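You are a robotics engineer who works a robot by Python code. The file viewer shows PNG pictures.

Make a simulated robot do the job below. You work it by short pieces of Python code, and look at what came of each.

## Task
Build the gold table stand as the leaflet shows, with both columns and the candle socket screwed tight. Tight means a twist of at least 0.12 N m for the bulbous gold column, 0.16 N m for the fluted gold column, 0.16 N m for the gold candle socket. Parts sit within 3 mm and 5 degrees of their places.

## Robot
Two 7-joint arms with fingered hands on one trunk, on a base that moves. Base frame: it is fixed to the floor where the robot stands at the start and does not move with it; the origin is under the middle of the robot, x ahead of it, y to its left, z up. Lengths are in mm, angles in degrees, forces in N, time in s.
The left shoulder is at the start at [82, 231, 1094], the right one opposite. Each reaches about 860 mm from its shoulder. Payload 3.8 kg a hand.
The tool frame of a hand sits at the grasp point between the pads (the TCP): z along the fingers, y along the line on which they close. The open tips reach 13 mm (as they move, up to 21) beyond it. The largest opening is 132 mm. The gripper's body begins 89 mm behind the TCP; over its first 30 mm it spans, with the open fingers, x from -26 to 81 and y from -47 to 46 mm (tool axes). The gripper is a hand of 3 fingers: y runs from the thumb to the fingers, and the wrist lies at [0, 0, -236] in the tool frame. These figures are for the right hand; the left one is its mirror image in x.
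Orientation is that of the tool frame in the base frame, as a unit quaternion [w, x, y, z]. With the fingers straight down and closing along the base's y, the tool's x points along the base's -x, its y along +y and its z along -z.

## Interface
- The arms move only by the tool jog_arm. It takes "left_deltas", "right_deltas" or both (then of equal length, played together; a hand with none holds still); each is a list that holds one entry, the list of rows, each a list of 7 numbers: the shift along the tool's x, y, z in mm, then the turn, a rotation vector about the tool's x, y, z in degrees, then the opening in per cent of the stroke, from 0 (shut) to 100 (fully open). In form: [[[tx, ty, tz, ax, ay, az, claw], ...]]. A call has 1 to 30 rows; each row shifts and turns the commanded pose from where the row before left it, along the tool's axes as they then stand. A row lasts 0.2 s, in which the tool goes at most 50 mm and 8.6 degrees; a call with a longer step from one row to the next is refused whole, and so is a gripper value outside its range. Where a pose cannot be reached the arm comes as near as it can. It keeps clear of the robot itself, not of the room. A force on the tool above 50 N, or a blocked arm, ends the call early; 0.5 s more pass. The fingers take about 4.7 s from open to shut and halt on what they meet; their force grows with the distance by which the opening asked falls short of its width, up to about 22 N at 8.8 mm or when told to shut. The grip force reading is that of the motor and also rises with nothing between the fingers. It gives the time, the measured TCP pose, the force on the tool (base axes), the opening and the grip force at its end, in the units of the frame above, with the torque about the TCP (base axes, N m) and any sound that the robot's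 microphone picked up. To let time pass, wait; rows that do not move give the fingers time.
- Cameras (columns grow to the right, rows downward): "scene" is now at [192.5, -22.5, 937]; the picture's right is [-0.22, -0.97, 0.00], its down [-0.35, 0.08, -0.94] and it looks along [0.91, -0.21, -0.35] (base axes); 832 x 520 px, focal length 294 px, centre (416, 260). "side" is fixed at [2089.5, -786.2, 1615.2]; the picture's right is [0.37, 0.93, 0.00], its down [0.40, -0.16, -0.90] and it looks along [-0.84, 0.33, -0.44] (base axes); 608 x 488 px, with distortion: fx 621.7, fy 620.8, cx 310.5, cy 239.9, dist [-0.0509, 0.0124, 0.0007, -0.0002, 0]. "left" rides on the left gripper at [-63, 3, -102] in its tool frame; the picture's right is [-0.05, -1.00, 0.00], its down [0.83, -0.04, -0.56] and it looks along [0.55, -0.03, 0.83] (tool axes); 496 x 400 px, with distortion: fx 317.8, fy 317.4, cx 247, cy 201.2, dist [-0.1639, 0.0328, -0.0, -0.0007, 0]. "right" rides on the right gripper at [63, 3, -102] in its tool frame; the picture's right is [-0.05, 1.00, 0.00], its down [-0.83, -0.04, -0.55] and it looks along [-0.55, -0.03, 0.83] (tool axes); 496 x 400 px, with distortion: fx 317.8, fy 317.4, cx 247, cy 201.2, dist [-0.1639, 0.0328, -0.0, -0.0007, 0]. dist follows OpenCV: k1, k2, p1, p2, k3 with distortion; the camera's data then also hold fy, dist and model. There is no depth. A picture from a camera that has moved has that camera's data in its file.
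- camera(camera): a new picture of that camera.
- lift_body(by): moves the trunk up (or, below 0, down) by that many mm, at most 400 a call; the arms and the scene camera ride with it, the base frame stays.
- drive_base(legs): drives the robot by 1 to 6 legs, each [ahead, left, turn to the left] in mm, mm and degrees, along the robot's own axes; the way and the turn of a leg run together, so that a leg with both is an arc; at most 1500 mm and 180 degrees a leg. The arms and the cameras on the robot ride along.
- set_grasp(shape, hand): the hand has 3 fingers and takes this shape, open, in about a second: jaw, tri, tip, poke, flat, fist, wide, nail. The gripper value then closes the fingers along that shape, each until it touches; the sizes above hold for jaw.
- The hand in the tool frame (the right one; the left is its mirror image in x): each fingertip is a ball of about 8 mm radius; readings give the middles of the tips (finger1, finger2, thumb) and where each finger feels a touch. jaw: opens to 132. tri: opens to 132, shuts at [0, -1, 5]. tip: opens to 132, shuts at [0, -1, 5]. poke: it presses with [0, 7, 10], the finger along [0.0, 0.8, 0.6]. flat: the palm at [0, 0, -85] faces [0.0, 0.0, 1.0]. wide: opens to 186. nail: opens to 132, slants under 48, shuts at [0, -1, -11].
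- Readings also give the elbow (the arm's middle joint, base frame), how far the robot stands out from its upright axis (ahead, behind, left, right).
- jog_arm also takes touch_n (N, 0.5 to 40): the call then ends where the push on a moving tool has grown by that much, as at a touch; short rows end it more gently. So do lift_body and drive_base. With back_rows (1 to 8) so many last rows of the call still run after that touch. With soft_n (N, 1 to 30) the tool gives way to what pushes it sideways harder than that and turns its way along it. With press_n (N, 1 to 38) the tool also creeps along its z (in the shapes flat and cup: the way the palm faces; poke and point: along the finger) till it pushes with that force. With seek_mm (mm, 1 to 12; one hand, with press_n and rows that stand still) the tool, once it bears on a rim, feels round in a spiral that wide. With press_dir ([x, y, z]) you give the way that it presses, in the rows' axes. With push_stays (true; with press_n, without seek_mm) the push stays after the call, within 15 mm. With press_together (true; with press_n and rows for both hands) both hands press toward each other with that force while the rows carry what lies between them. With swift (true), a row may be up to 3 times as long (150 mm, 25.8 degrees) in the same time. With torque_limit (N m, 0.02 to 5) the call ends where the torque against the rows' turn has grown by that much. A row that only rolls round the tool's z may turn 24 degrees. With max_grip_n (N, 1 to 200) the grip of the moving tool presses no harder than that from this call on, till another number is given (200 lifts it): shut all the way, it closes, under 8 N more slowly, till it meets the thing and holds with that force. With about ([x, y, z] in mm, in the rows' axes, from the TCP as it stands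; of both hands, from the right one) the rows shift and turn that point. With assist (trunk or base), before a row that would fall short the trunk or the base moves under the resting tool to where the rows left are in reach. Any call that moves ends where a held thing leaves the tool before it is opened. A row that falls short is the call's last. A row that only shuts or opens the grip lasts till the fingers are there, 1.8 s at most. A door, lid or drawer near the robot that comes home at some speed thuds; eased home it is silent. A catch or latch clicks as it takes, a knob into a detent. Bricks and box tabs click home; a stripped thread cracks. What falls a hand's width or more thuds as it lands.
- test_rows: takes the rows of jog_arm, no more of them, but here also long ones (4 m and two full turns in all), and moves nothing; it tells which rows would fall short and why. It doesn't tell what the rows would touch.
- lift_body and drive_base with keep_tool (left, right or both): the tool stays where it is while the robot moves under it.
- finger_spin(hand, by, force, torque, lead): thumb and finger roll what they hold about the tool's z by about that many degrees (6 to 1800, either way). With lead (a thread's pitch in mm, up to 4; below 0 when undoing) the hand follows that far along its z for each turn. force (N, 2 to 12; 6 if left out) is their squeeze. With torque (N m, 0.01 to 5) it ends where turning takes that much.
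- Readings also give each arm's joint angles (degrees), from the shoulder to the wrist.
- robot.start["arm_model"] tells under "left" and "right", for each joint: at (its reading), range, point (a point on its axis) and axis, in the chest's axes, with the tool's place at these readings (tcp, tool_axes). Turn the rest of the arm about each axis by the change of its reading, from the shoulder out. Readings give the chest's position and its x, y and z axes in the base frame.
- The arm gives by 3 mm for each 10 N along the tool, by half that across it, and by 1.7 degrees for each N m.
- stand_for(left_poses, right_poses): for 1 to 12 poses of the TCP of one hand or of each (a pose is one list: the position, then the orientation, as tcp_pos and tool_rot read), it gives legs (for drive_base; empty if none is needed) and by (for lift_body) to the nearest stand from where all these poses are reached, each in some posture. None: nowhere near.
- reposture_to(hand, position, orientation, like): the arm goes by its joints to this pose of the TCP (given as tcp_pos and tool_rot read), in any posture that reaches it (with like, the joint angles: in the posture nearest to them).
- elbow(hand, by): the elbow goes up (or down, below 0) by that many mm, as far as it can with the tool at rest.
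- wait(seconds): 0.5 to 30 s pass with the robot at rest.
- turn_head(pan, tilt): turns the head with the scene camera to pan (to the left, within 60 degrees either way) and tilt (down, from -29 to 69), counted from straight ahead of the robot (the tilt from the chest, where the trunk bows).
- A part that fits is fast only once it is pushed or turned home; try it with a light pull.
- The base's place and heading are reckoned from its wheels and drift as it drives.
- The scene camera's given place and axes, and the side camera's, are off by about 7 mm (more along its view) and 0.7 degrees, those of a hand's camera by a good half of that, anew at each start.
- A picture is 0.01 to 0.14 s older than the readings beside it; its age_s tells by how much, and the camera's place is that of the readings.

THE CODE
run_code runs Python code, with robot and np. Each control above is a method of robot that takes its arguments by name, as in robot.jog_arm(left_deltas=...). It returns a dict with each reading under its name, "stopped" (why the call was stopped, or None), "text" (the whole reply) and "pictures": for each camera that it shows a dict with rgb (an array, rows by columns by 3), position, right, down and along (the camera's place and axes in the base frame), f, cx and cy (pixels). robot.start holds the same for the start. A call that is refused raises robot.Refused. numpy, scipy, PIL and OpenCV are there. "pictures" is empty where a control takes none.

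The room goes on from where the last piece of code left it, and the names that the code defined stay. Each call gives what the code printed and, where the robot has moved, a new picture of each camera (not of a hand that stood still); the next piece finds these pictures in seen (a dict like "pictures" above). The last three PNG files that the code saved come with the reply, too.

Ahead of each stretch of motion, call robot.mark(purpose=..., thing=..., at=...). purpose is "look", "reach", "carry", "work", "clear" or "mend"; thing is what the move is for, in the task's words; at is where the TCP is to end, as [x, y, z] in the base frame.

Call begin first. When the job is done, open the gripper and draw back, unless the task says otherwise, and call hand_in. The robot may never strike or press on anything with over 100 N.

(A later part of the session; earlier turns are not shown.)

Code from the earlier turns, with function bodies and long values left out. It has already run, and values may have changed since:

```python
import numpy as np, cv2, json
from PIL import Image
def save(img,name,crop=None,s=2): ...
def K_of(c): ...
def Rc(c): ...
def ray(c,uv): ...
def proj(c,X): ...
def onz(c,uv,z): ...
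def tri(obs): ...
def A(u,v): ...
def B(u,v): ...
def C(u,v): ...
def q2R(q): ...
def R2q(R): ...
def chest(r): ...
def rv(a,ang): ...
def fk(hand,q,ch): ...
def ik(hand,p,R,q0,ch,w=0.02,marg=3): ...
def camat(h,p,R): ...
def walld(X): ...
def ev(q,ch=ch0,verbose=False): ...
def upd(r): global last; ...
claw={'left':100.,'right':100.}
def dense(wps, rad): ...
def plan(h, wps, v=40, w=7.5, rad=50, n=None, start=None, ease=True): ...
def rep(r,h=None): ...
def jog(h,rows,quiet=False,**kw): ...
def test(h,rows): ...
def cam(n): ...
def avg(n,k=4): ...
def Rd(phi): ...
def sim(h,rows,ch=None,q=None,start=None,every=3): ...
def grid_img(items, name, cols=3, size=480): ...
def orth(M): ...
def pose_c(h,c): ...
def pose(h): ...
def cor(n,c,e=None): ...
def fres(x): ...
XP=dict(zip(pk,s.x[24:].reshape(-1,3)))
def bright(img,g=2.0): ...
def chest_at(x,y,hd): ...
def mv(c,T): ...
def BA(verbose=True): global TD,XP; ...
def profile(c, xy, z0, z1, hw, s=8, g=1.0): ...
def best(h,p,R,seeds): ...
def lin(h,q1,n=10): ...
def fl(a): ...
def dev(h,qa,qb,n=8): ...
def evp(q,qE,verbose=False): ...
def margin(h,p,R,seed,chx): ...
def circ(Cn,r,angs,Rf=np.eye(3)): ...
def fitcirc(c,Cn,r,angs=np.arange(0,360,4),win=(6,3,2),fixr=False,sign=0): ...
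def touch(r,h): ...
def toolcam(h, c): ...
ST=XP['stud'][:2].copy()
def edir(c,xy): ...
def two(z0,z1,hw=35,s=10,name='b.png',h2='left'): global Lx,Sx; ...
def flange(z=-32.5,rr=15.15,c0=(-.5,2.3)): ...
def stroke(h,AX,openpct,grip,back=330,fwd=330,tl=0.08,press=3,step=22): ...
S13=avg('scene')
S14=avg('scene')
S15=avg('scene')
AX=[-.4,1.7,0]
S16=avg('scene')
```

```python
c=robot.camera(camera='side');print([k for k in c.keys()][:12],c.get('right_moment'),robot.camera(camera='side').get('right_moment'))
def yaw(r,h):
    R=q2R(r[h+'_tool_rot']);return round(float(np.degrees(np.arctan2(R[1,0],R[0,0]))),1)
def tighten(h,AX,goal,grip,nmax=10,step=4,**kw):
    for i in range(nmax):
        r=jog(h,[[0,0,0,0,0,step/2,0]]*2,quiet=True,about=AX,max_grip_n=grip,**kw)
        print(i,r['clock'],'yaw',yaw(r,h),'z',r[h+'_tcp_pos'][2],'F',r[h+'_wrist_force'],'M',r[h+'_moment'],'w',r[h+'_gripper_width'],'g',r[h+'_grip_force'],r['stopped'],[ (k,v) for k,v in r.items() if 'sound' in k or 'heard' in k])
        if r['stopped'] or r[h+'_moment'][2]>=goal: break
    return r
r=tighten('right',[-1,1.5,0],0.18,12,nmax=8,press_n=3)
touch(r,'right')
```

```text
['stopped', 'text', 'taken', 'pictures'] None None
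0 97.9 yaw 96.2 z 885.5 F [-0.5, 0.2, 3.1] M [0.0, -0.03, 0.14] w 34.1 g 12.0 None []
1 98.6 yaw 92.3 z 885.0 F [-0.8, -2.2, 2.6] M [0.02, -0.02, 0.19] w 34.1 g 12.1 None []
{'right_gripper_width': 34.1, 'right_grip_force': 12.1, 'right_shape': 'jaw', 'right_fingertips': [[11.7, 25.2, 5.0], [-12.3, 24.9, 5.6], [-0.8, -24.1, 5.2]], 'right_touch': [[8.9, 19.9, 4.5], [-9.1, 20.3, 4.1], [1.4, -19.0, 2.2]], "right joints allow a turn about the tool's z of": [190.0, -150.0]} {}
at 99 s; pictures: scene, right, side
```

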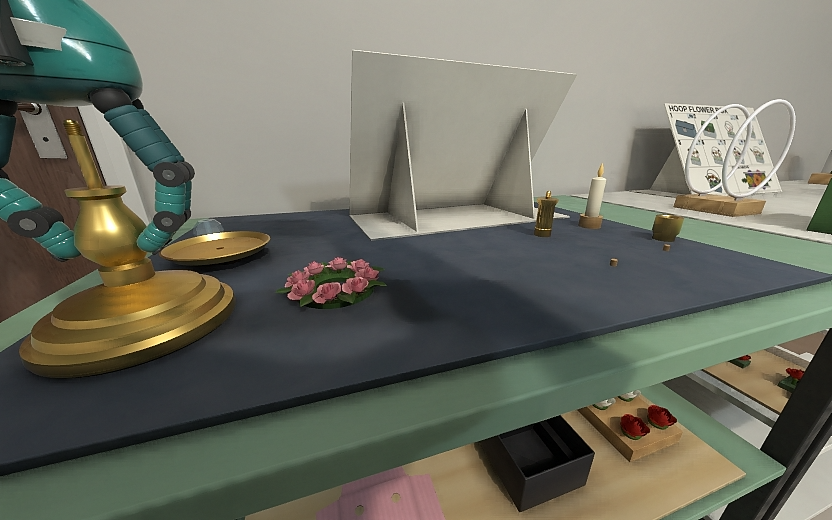

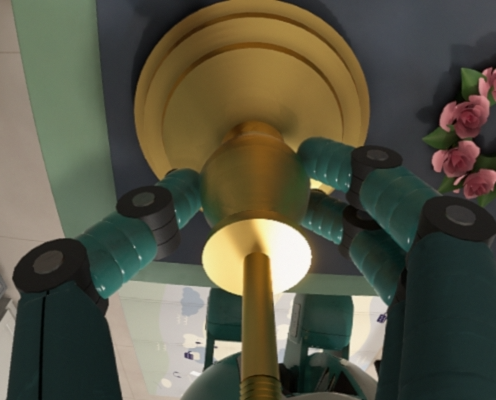

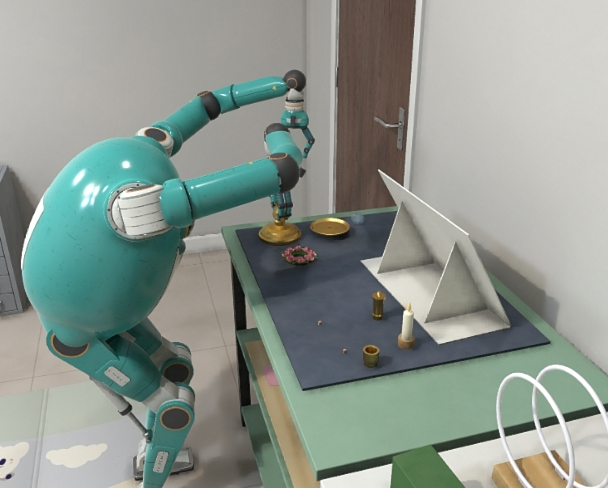

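```python
r=upd(robot.wait(seconds=0.5));print(r['right_moment'])
def both(rl,rr,**kw):
    r=upd(robot.jog_arm(left_deltas=[rl],right_deltas=[rr],**kw));claw['left']=rl[-1][6];claw['right']=rr[-1][6];rep(r);return r
if r['right_moment'][2]>=0.15:
    p,R=pose('right')
    robot.mark(purpose="clear",thing="bulbous gold column",at=fl([p[0],p[1],1000]))
    r=jog('right',[[0,0,0,0,0,0,38]],quiet=True);print(r['right_gripper_width'],r.get('right_touch'))
    p,R=pose('right');FL=XP['fflange'].copy();print(FL,XP['flutetop'])
    rr=plan('right',[((p[0],p[1],1020),R,38),((760,-265,985),Rd(125),36),((FL[0]-10,FL[1]-10,945),Rd(135),33),((FL[0],FL[1],915),Rd(135),33)],v=40,rad=35)
    BL=XP['ball2'].copy();Rb=Rd(-60)
    rl=plan('left',[((BL[0]-15,BL[1]-5,930),Rb,43),((BL[0],BL[1],880),Rb,43)],n=len(rr)-5,rad=50)
    rl=[[0,0,0,0,0,0,35]]*5+rl
    t=robot.test_rows(left_deltas=[rl],right_deltas=[rr])['text'];print(len(rr),t)
    if t.startswith('every row'):
        robot.mark(purpose="reach",thing="crystal ball",at=fl([BL[0],BL[1],832]))
        r=both(rl,rr)
        L17=avg('left');R17=avg('right');S17=avg('scene')
        save(L17['rgb'],'a.png',None,2.5)
```

```text
[0.02, -0.05, 0.17]
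50.5 None
[1000.02 -176.69  870.41] [ 999.92 -176.03  881.01]
18 every row is in reach
left fingertips at the last pose, as now bent (base frame): [[466.0, 12.0, 875.0], [478.0, -9.0, 875.0], [527.0, 33.0, 876.0]]
right fingertips at the last pose, as now bent (base frame): [[1015.0, -148.0, 905.0], [1032.0, -165.0, 905.0], [976.0, -204.0, 906.0]]
t 104.8 stopped: None
  left tcp [497.5, 19.2, 878.7] F [0.0, -0.4, 0.5] M [0.02, -0.03, 0.02] w 56.0 g 0.1 
   q [111.2, 39.1, -63.4, 38.8, -97.7, 96.1, -25.8] elbow [354.8, -245.8, 1087.8]
  right tcp [1001.9, -179.4, 909.2] F [0.0, -0.4, -0.2] M [0.02, -0.01, 0.03] w 44.5 g 0.1 
   q [104.3, 73.0, -65.4, 78.6, -85.5, 95.9, -115.3] elbow [1074.8, -469.8, 1113.8]
at 105 s; pictures: scene, right, left, side, a.png
```

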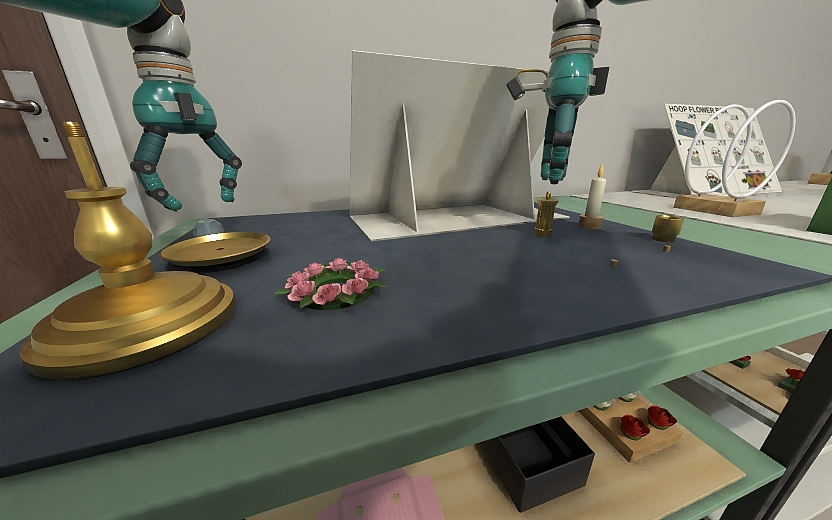

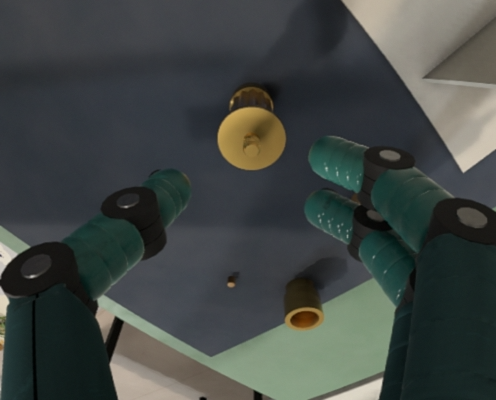

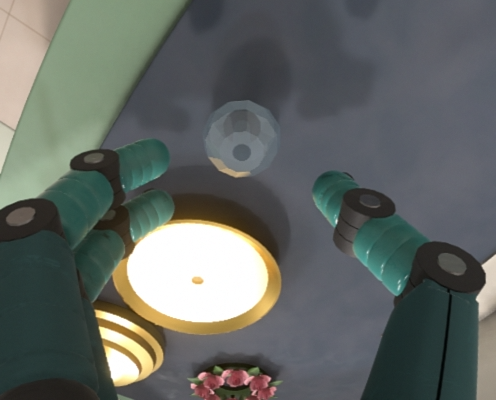

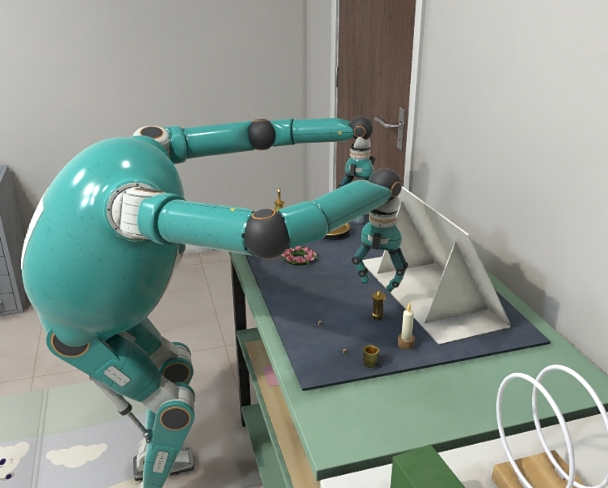

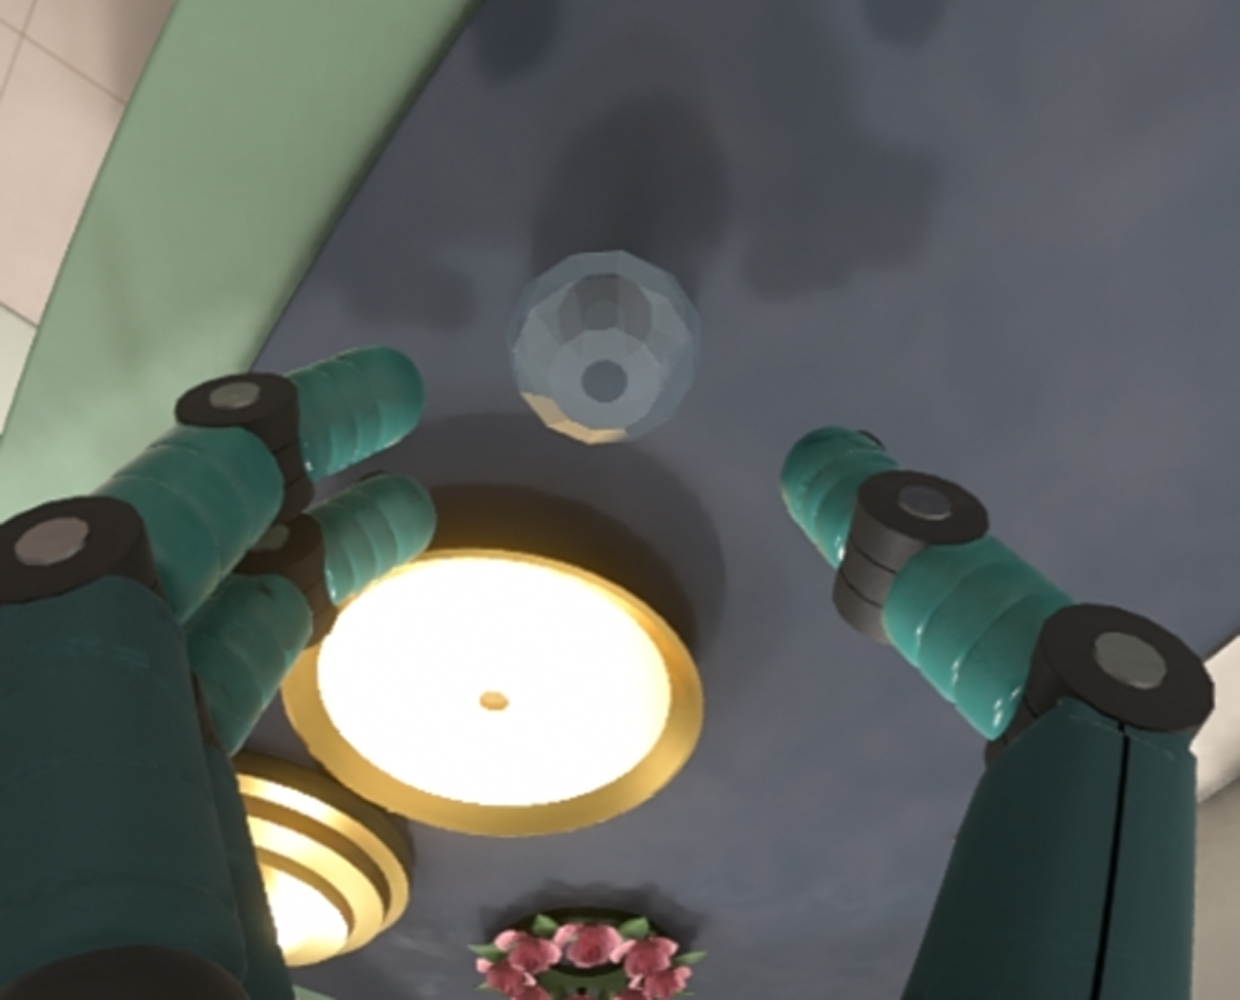

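```python
p,R=pose_c('left',L17);c=cor('left',L17)
b=onz(c,C(604,381),843.8);fb=fitcirc(c,b,4.3,win=(3,2),sign=1);print(b,fb[:3],'tool',R.T@(fb[0]-p),R[:,2].tolist())
print('equator',fitcirc(c,[b[0],b[1],826.8],19.7,win=(3,2),sign=-1)[:3])
pb=np.r_[fb[0][:2],831.5]-Rb@np.array([0,.3,0])
rows=plan('left',[(pb,Rb,38)],v=10)
r=jog('left',rows);touch(r,'left')
L18=avg('left');S18=avg('scene');p,R=pose_c('left',L18);print(p-pb)
save(L18['rgb'],'a.png',(120,90,380,270),5)
Image.fromarray(profile(cor('scene',S18),BL,800,900,65,s=9,g=1.6)).save('b.png')
```

```text
[498.85  16.33 843.8 ] (array([498.9 ,  16.32, 843.8 ]), np.float64(4.439327090153712), 0.13394086420286289) tool [ 0.03 -0.42 35.9 ] [0.003063160736016448, -0.0017473365089551167, -0.9999937819113827]
equator (array([499.28,  15.43, 826.8 ]), np.float64(21.331211704611054), 0.6341020021661655)
t 106.3 stopped: None
  left tcp [498.8, 17.2, 832.3] F [-0.1, 0.6, 0.4] M [0.01, 0.0, 0.0] w 50.1 g 0.1 
   q [107.4, 37.8, -64.4, 38.7, -98.7, 91.7, -25.6] elbow [353.8, -244.5, 1062.9]
{'left_gripper_width': 50.1, 'left_grip_force': 0.1, 'left_shape': 'jaw', 'left_fingertips': [[-11.7, 33.4, 4.6], [12.4, 32.3, 4.9], [0.1, -34.1, 3.8]], "left joints allow a turn about the tool's z of": [140.0, -200.0]} {}
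[0.39 0.29 1.18]
at 106 s; pictures: scene, left, side, a.png, b.png
```

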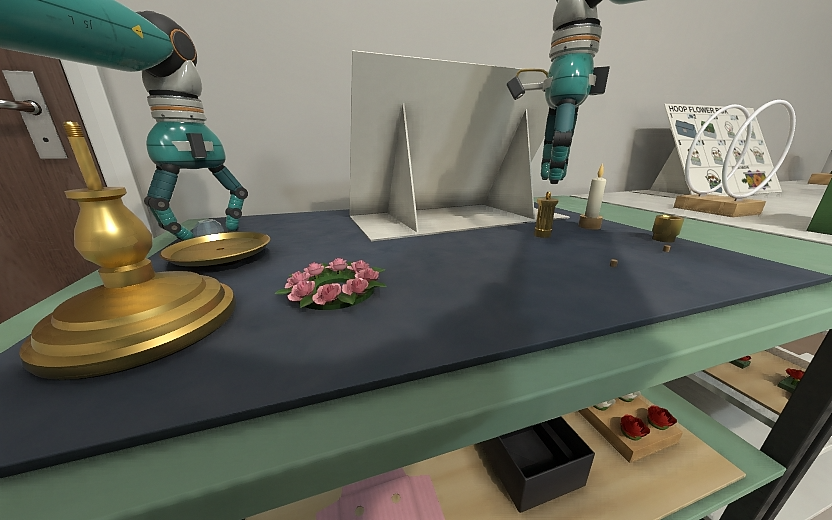

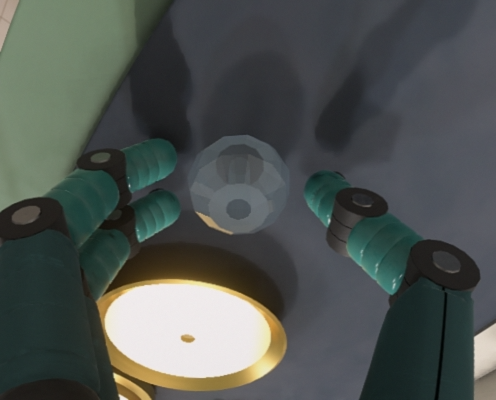

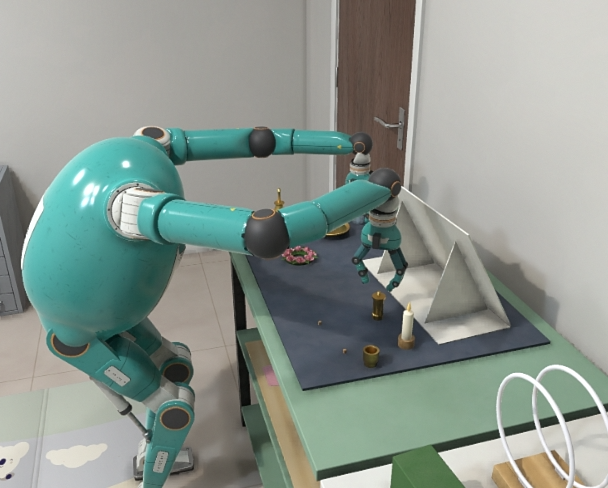

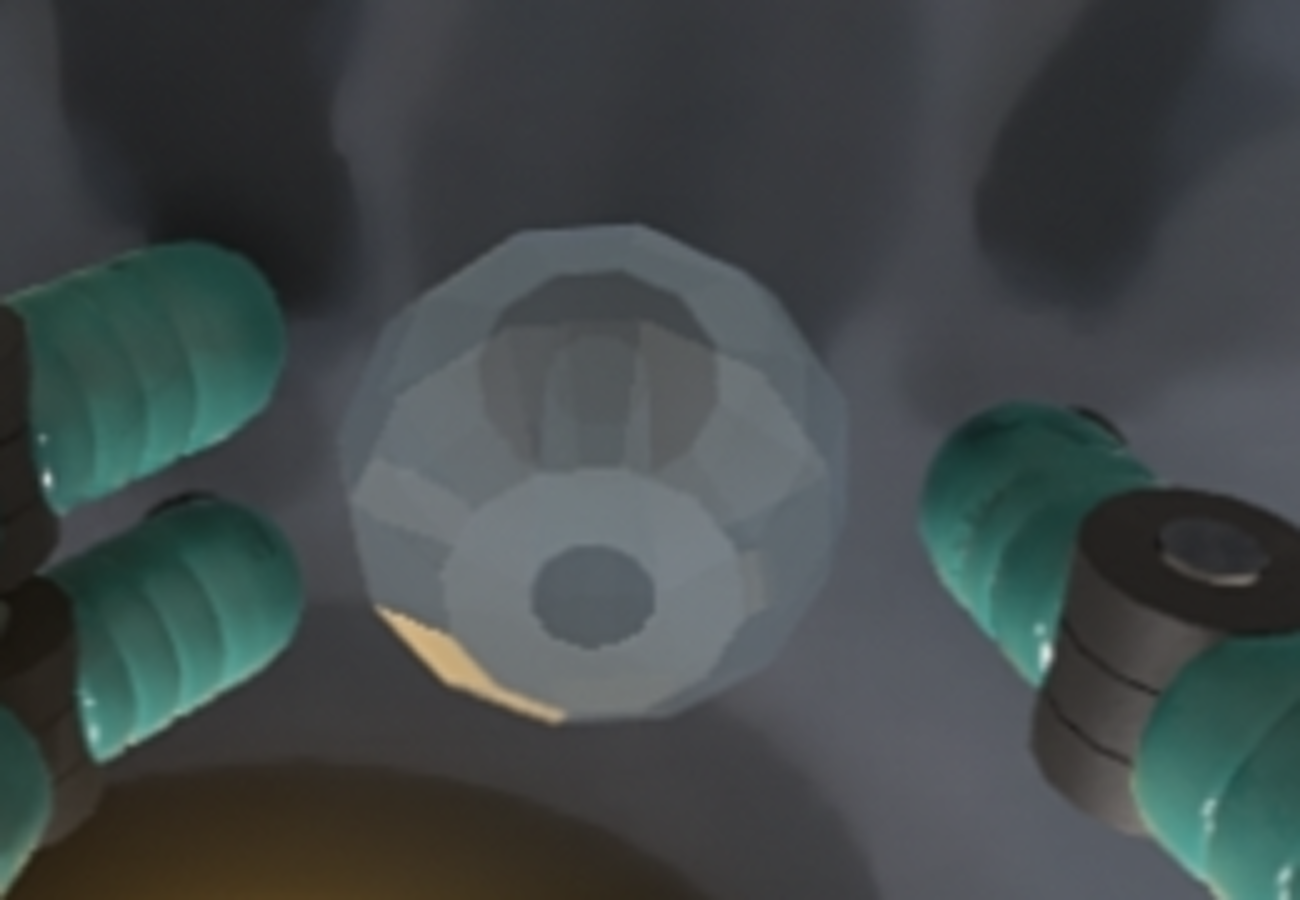

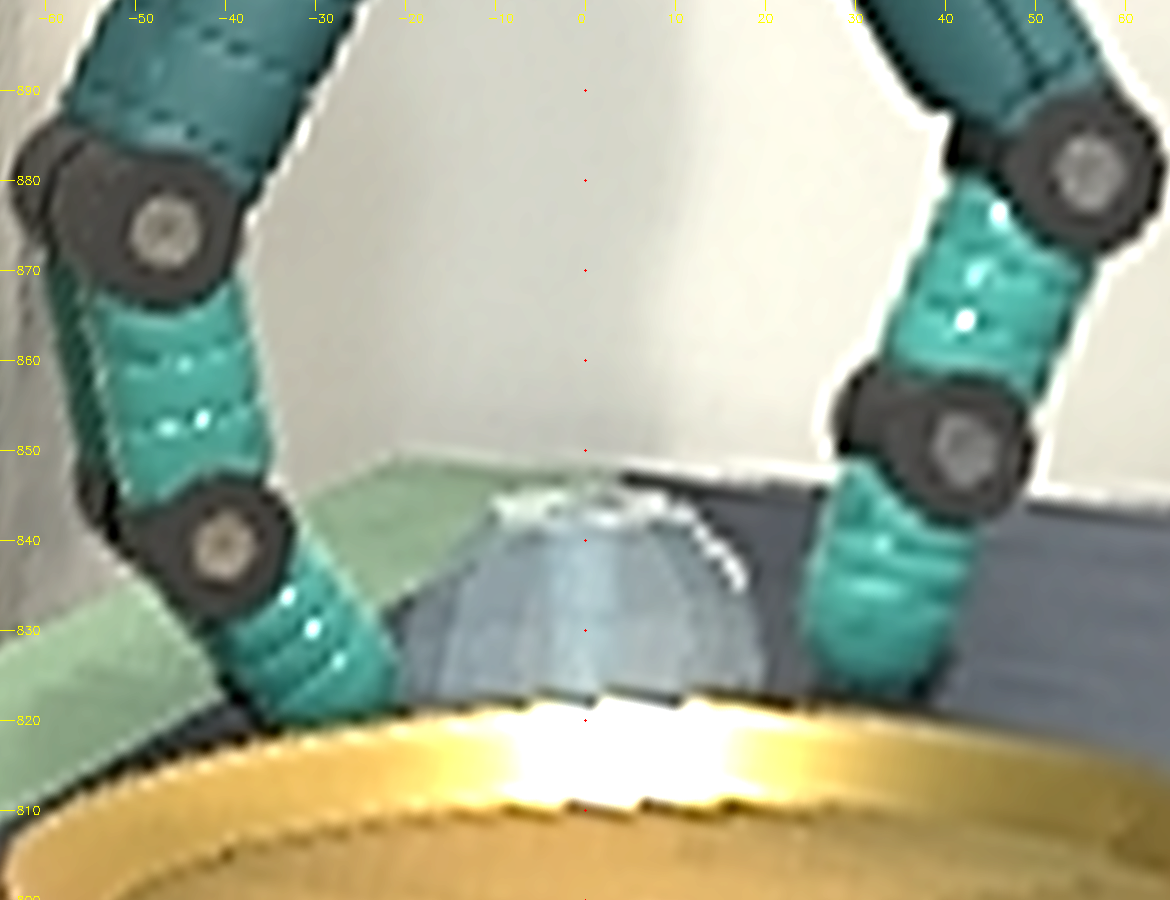

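```python
tc=toolcam('left',L18);b=onz(tc,(120+593/5-.4,90+596/5-.4),-11.0);print(b,fitcirc(tc,b,4.4,win=(3,2),sign=1)[:3],'bottom',onz(tc,(120+600/5-.4,90+378/5-.4),23.3))
dx=float(np.clip(b[0],-1.5,1.5));dy=float(np.clip(b[1]-.4,-1,1))
r=jog('left',[[dx,dy,2,0,0,0,34],[0,0,0,0,0,0,0]],max_grip_n=3);touch(r,'left')
L19=avg('left');S19=avg('scene')
save(L19['rgb'],'a.png',(120,90,380,270),5)
Image.fromarray(profile(cor('scene',S19),BL,800,900,65,s=9,g=1.6)).save('b.png')
```

```text
[  0.61   0.56 -11.  ] (array([  0.72,   0.59, -11.  ]), np.float64(4.499926805495697), 0.24517041374563853) bottom [ 0.67  0.32 23.3 ]
t 107.7 stopped: None
  left tcp [499.1, 15.9, 830.8] F [0.3, 0.8, 0.7] M [-0.03, -0.01, 0.01] w 32.7 g 3.3 
   q [107.2, 37.9, -64.4, 39.2, -98.7, 91.6, -25.3] elbow [352.4, -243.5, 1066.0]
{'left_gripper_width': 32.7, 'left_grip_force': 3.3, 'left_shape': 'jaw', 'left_fingertips': [[-12.4, 24.7, 5.2], [12.0, 23.3, 5.1], [0.1, -24.8, 3.5]], 'left_touch': [[-8.7, 19.1, 4.7], [6.4, 20.0, 5.8], [0.2, -16.7, 4.4]], "left joints allow a turn about the tool's z of": [140.0, -200.0]} {}
at 108 s; pictures: scene, left, side, a.png, b.png
```

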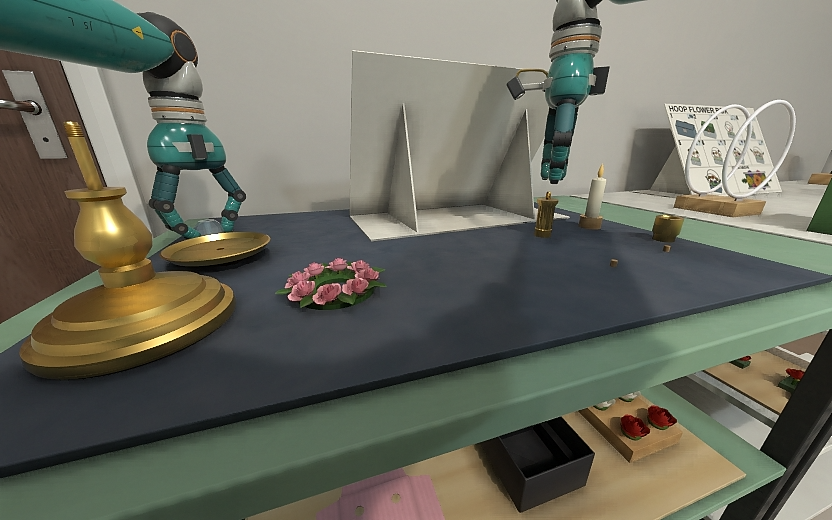

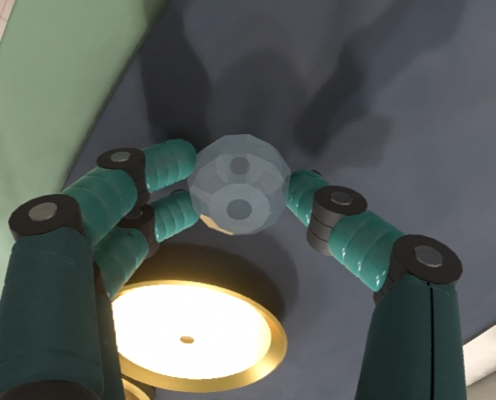

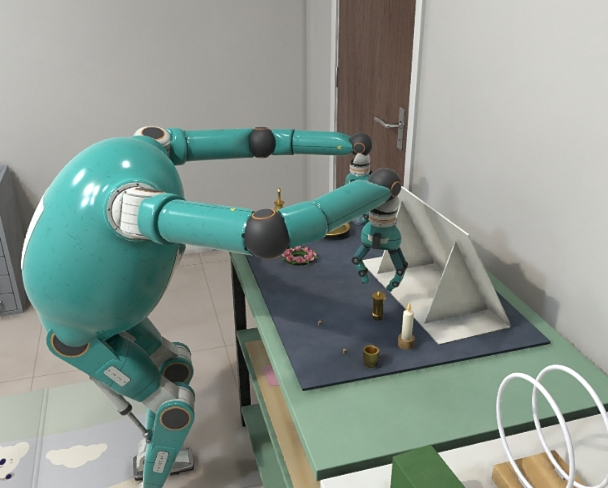

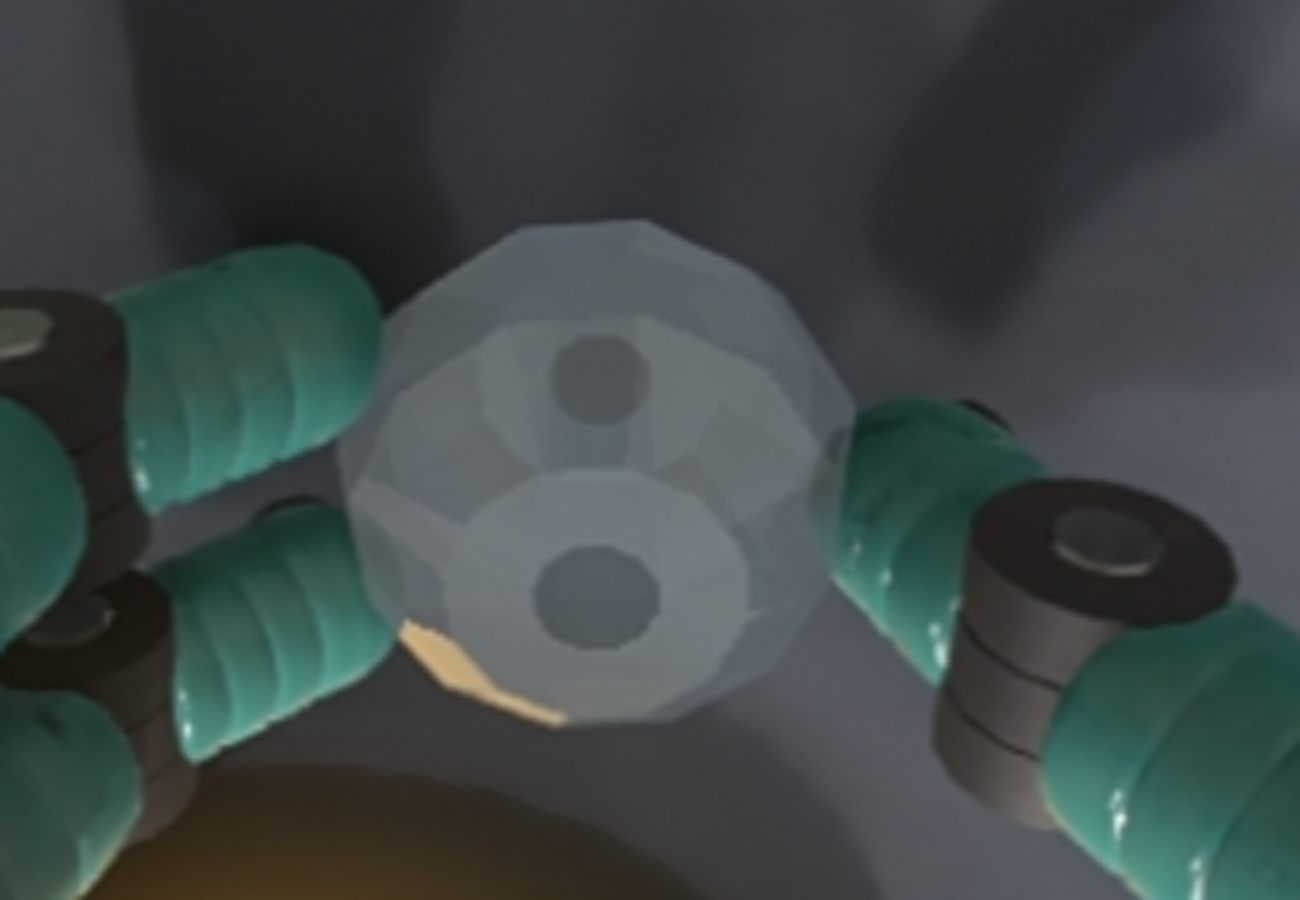

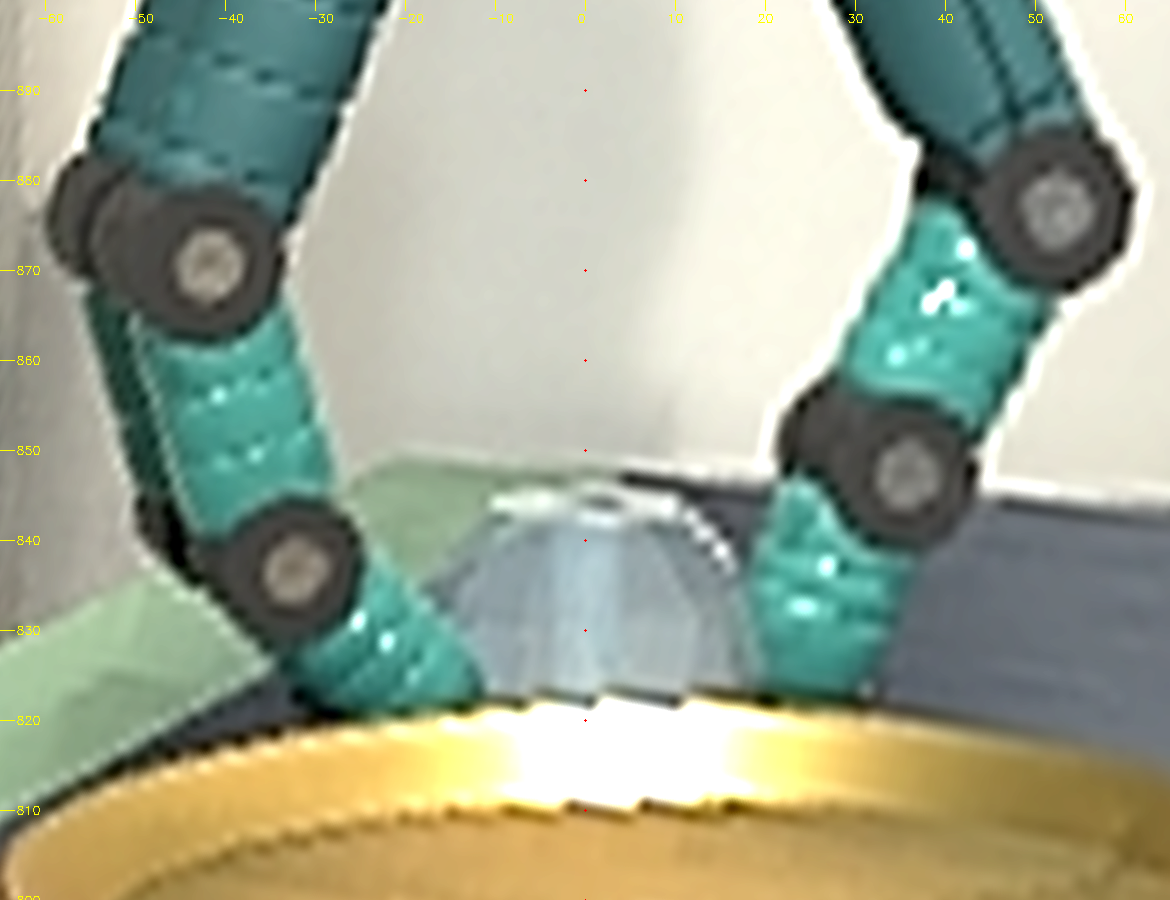

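```python
def ballpose(c):
    tc=toolcam('left',c);a=fitcirc(tc,[0,.4,-13],4.45,win=(6,3,2),sign=1,fixr=True);b=fitcirc(tc,[0,.3,21.3],4.45,win=(4,3,2),fixr=True);return a[0].round(2),round(a[2],2),b[0].round(2),round(b[2],2)
b0=ballpose(L19);print(b0)
robot.mark(purpose="carry",thing="crystal ball",at=fl([*ST,943]))
r=jog('left',[[0,0,-d,0,0,0,0] for d in (3,7,12,12)]);touch(r,'left')
b1=ballpose(avg('left'));print(b1)
if r['left_gripper_width']>29 and np.linalg.norm(b1[0]-b0[0])<1.5:
    p,R=pose('left');Rt=Rd(5)
    rows=plan('left',[((p[0],p[1]-40,950),Rd(-45),0),((ST[0],ST[1]+70,1012),Rd(-5),0),((ST[0],ST[1],1004),Rt,0)],v=28,rad=60)
    t=robot.test_rows(left_deltas=[rows])['text'];print(len(rows),t)
    if t.startswith('every row'):
        r=jog('left',rows);touch(r,'left')
        robot.mark(purpose="look",thing="crystal ball",at=fl([*ST,1004]))
        r=upd(robot.turn_head(pan=-4,tilt=-6));print(r['head pan, tilt'])
        L20=avg('left');S20=avg('scene');print(ballpose(L20),pose_c('left',L20))
        save(L20['rgb'],'a.png',(120,70,380,270),5)
        Image.fromarray(profile(cor('scene',S20),ST,910,1030,45,s=9,g=1.3)).save('b.png')
```

```text
(array([ -0.56,   0.37, -13.  ]), 0.24, array([-0.18,  0.38, 21.3 ]), 0.13)
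t 109.0 stopped: None
  left tcp [500.3, 17.1, 864.0] F [-0.2, 0.1, -0.9] M [0.03, 0.0, 0.01] w 32.9 g 2.6 
   q [110.1, 38.8, -64.1, 39.5, -97.9, 94.7, -25.2] elbow [355.1, -243.9, 1080.7]
{'left_gripper_width': 32.9, 'left_grip_force': 2.6, 'left_shape': 'jaw', 'left_fingertips': [[-12.4, 24.7, 5.2], [12.2, 24.5, 5.0], [0.1, -24.8, 3.5]], 'left_touch': [[-8.6, 19.0, 5.0], [7.3, 20.0, 4.2], [0.2, -16.5, 4.3]], "left joints allow a turn about the tool's z of": [140.0, -200.0]} {}
(array([ -0.62,   0.63, -13.  ]), 0.13, array([-0.08,  0.53, 21.3 ]), 0.26)
14 every row is in reach
left fingertips at the last pose, as now bent (base frame): [[485.0, -267.0, 998.0], [509.0, -265.0, 998.0], [492.0, -216.0, 999.0]]
t 112.2 stopped: None
  left tcp [494.2, -240.5, 1002.0] F [0.8, 0.2, 0.0] M [0.02, -0.02, -0.01] w 32.9 g 3.2 
   q [123.0, 70.4, -66.1, 113.9, -68.5, 99.9, 90.4] elbow [208.0, -291.6, 1177.8]
{'left_gripper_width': 32.9, 'left_grip_force': 3.2, 'left_shape': 'jaw', 'left_fingertips': [[-12.4, 24.7, 5.2], [12.2, 24.5, 5.0], [0.1, -24.8, 3.5]], 'left_touch': [[-8.5, 18.4, 4.9], [6.8, 19.8, 4.9], [0.3, -16.3, 4.4]], "left joints allow a turn about the tool's z of": [260.0, -80.0]} {}
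[-4.0, 0.1]
(array([ -0.65,   0.66, -13.  ]), 0.23, array([-0.02,  0.48, 21.3 ]), 0.25) (array([ 495.21, -241.21, 1003.17]), array([[ 1.  ,  0.09,  0.01],
       [ 0.09, -1.  ,  0.  ],
       [ 0.01, -0.  , -1.  ]]))
at 113 s; pictures: scene, left, side, a.png, b.png
```

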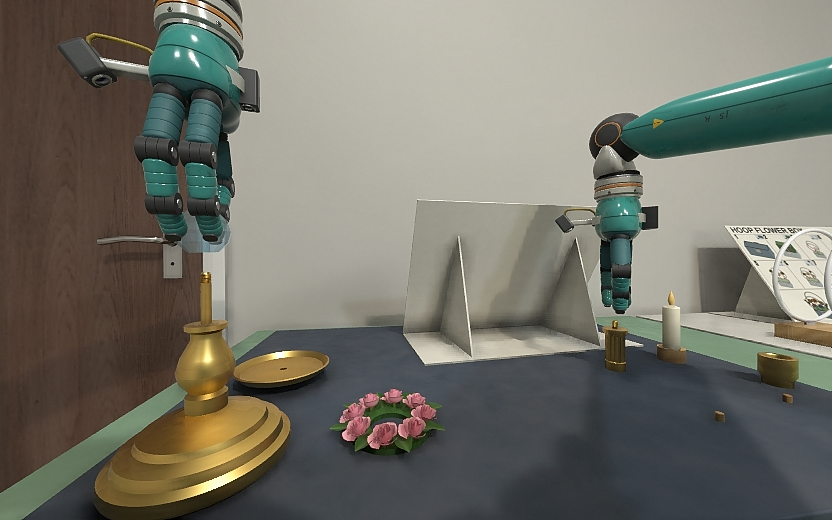

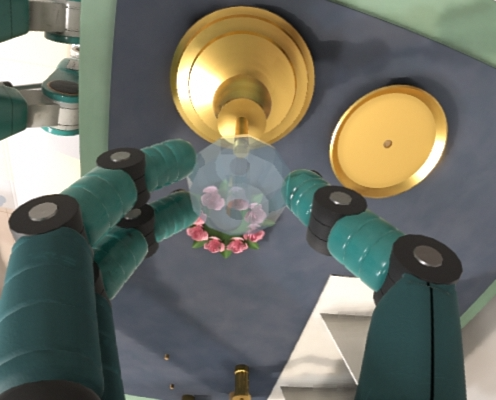

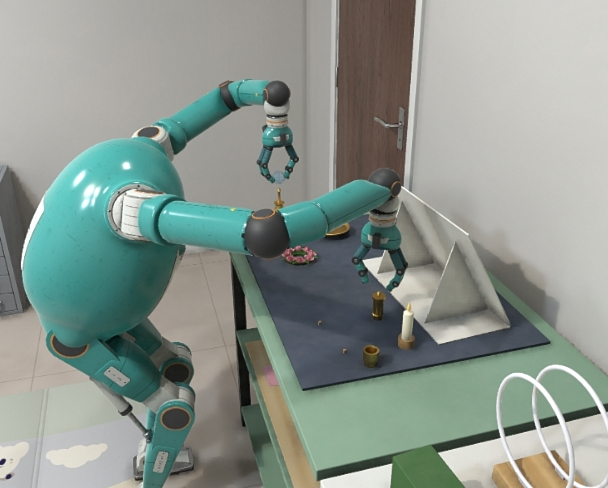

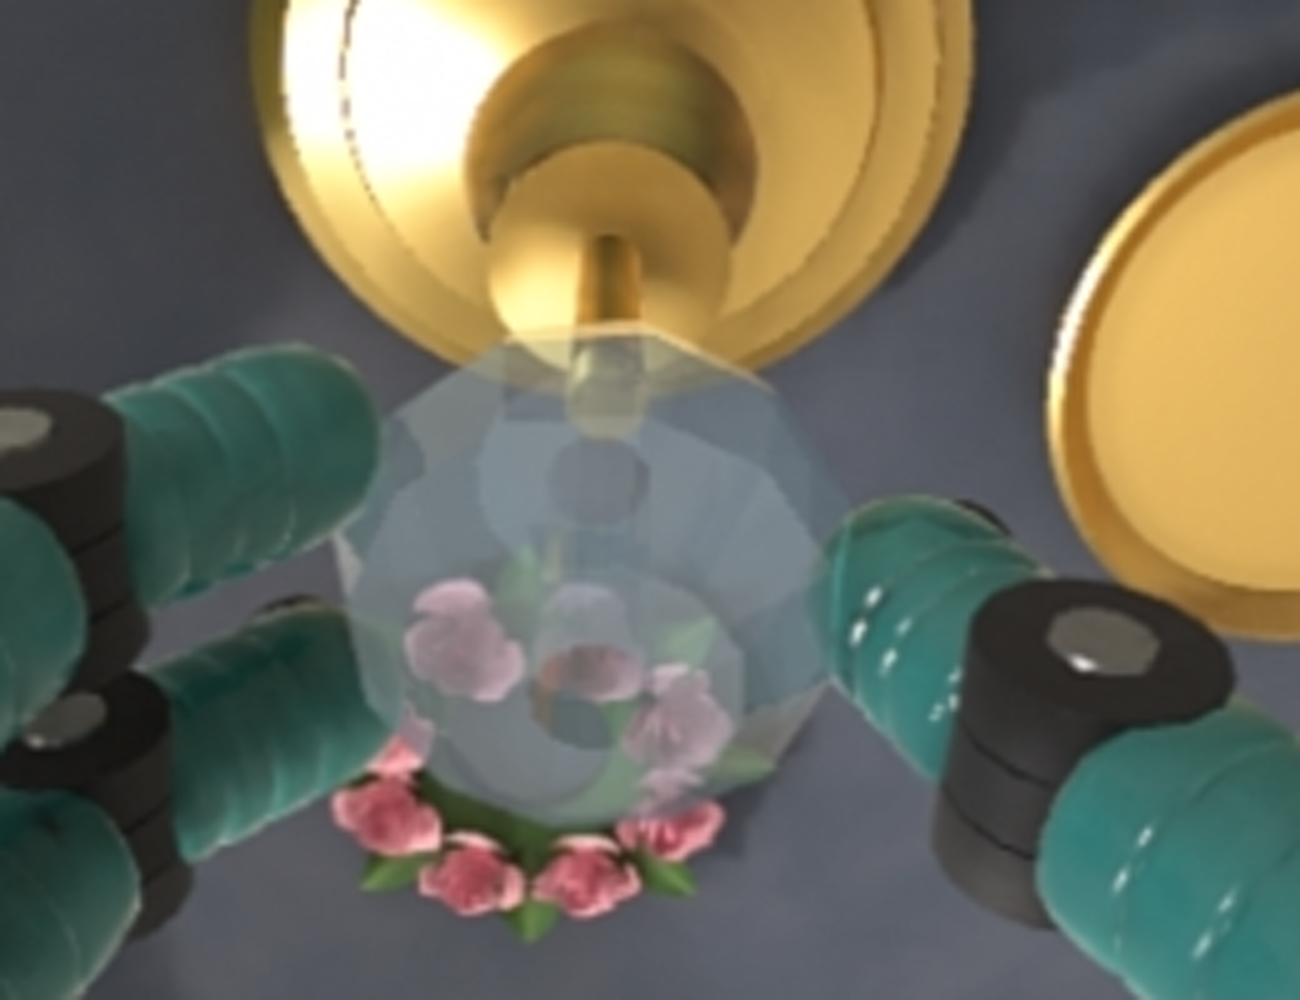

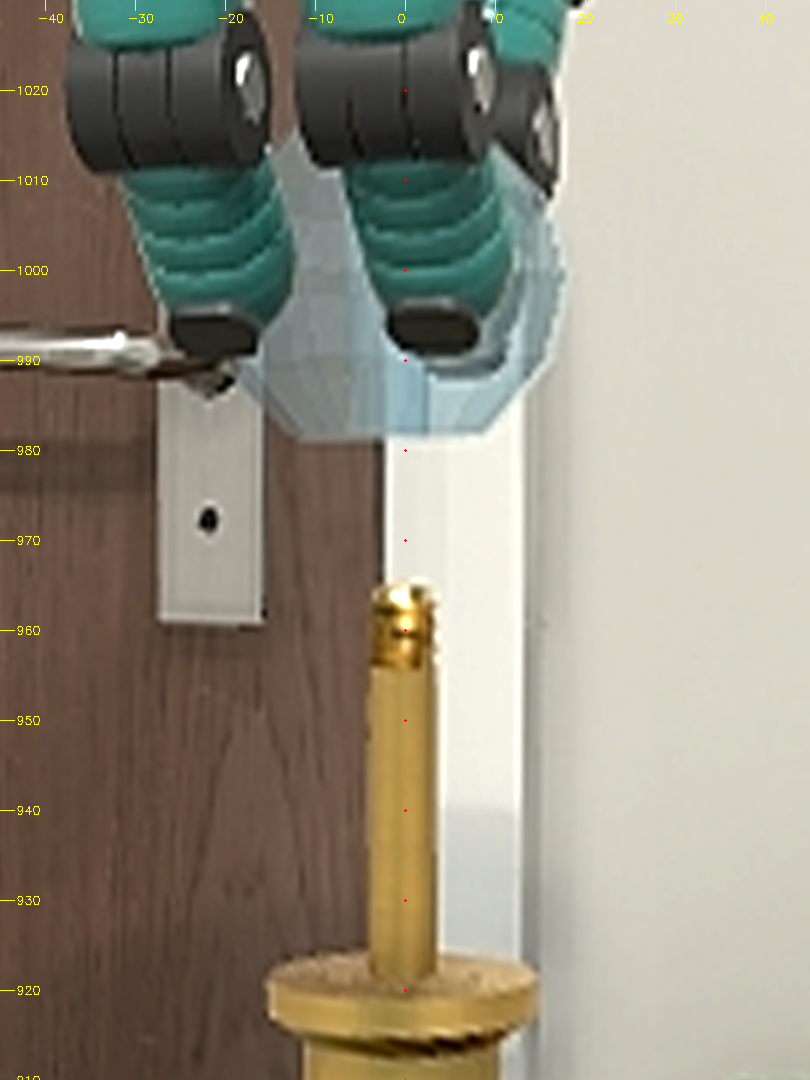

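```python
tc=toolcam('left',L20);p,R=pose_c('left',L20)
s_t=onz(tc,(120+605/5-.4,70+405/5-.4),37.6);print('stud in tool',s_t,'flange',fitcirc(tc,[s_t[0],s_t[1],81],15.1,angs=np.arange(70,290,4),win=(4,2))[:3])
dw=R@(np.array([0,.5,21.3])-s_t);print('ball minus stud',dw)
Aa=np.array([edir(cor('scene',S20),ST),R[:2,1]]);d=np.linalg.solve(Aa,[-1.25,dw[:2]@R[:2,1]]);print(d)
rows=plan('left',[(p+np.array([-d[0],-d[1],-13.5]),None,0)],v=6)
r=jog('left',rows)
L21=avg('left');S21=avg('scene')
save(bright(L21['rgb'],1.3),'a.png',(200,120,280,200),12)
Image.fromarray(profile(cor('scene',S21),ST,930,1000,35,s=12,g=1.3)).save('b.png')
```

```text
stud in tool [-0.   -0.03 37.6 ] flange (array([ 0.79, -0.25, 81.  ]), np.float64(14.88952746351856), 0.19557351401822903)
ball minus stud [-0.07 -0.54 16.3 ]
[-1.1  -0.63]
t 114.5 stopped: None
  left tcp [495.8, -240.8, 989.9] F [-0.8, 0.2, -0.1] M [0.01, 0.02, -0.03] w 32.9 g 2.9 
   q [121.6, 70.3, -66.5, 114.8, -69.7, 98.6, 90.5] elbow [205.4, -291.4, 1173.1]
at 115 s; pictures: scene, left, side, a.png, b.png
```

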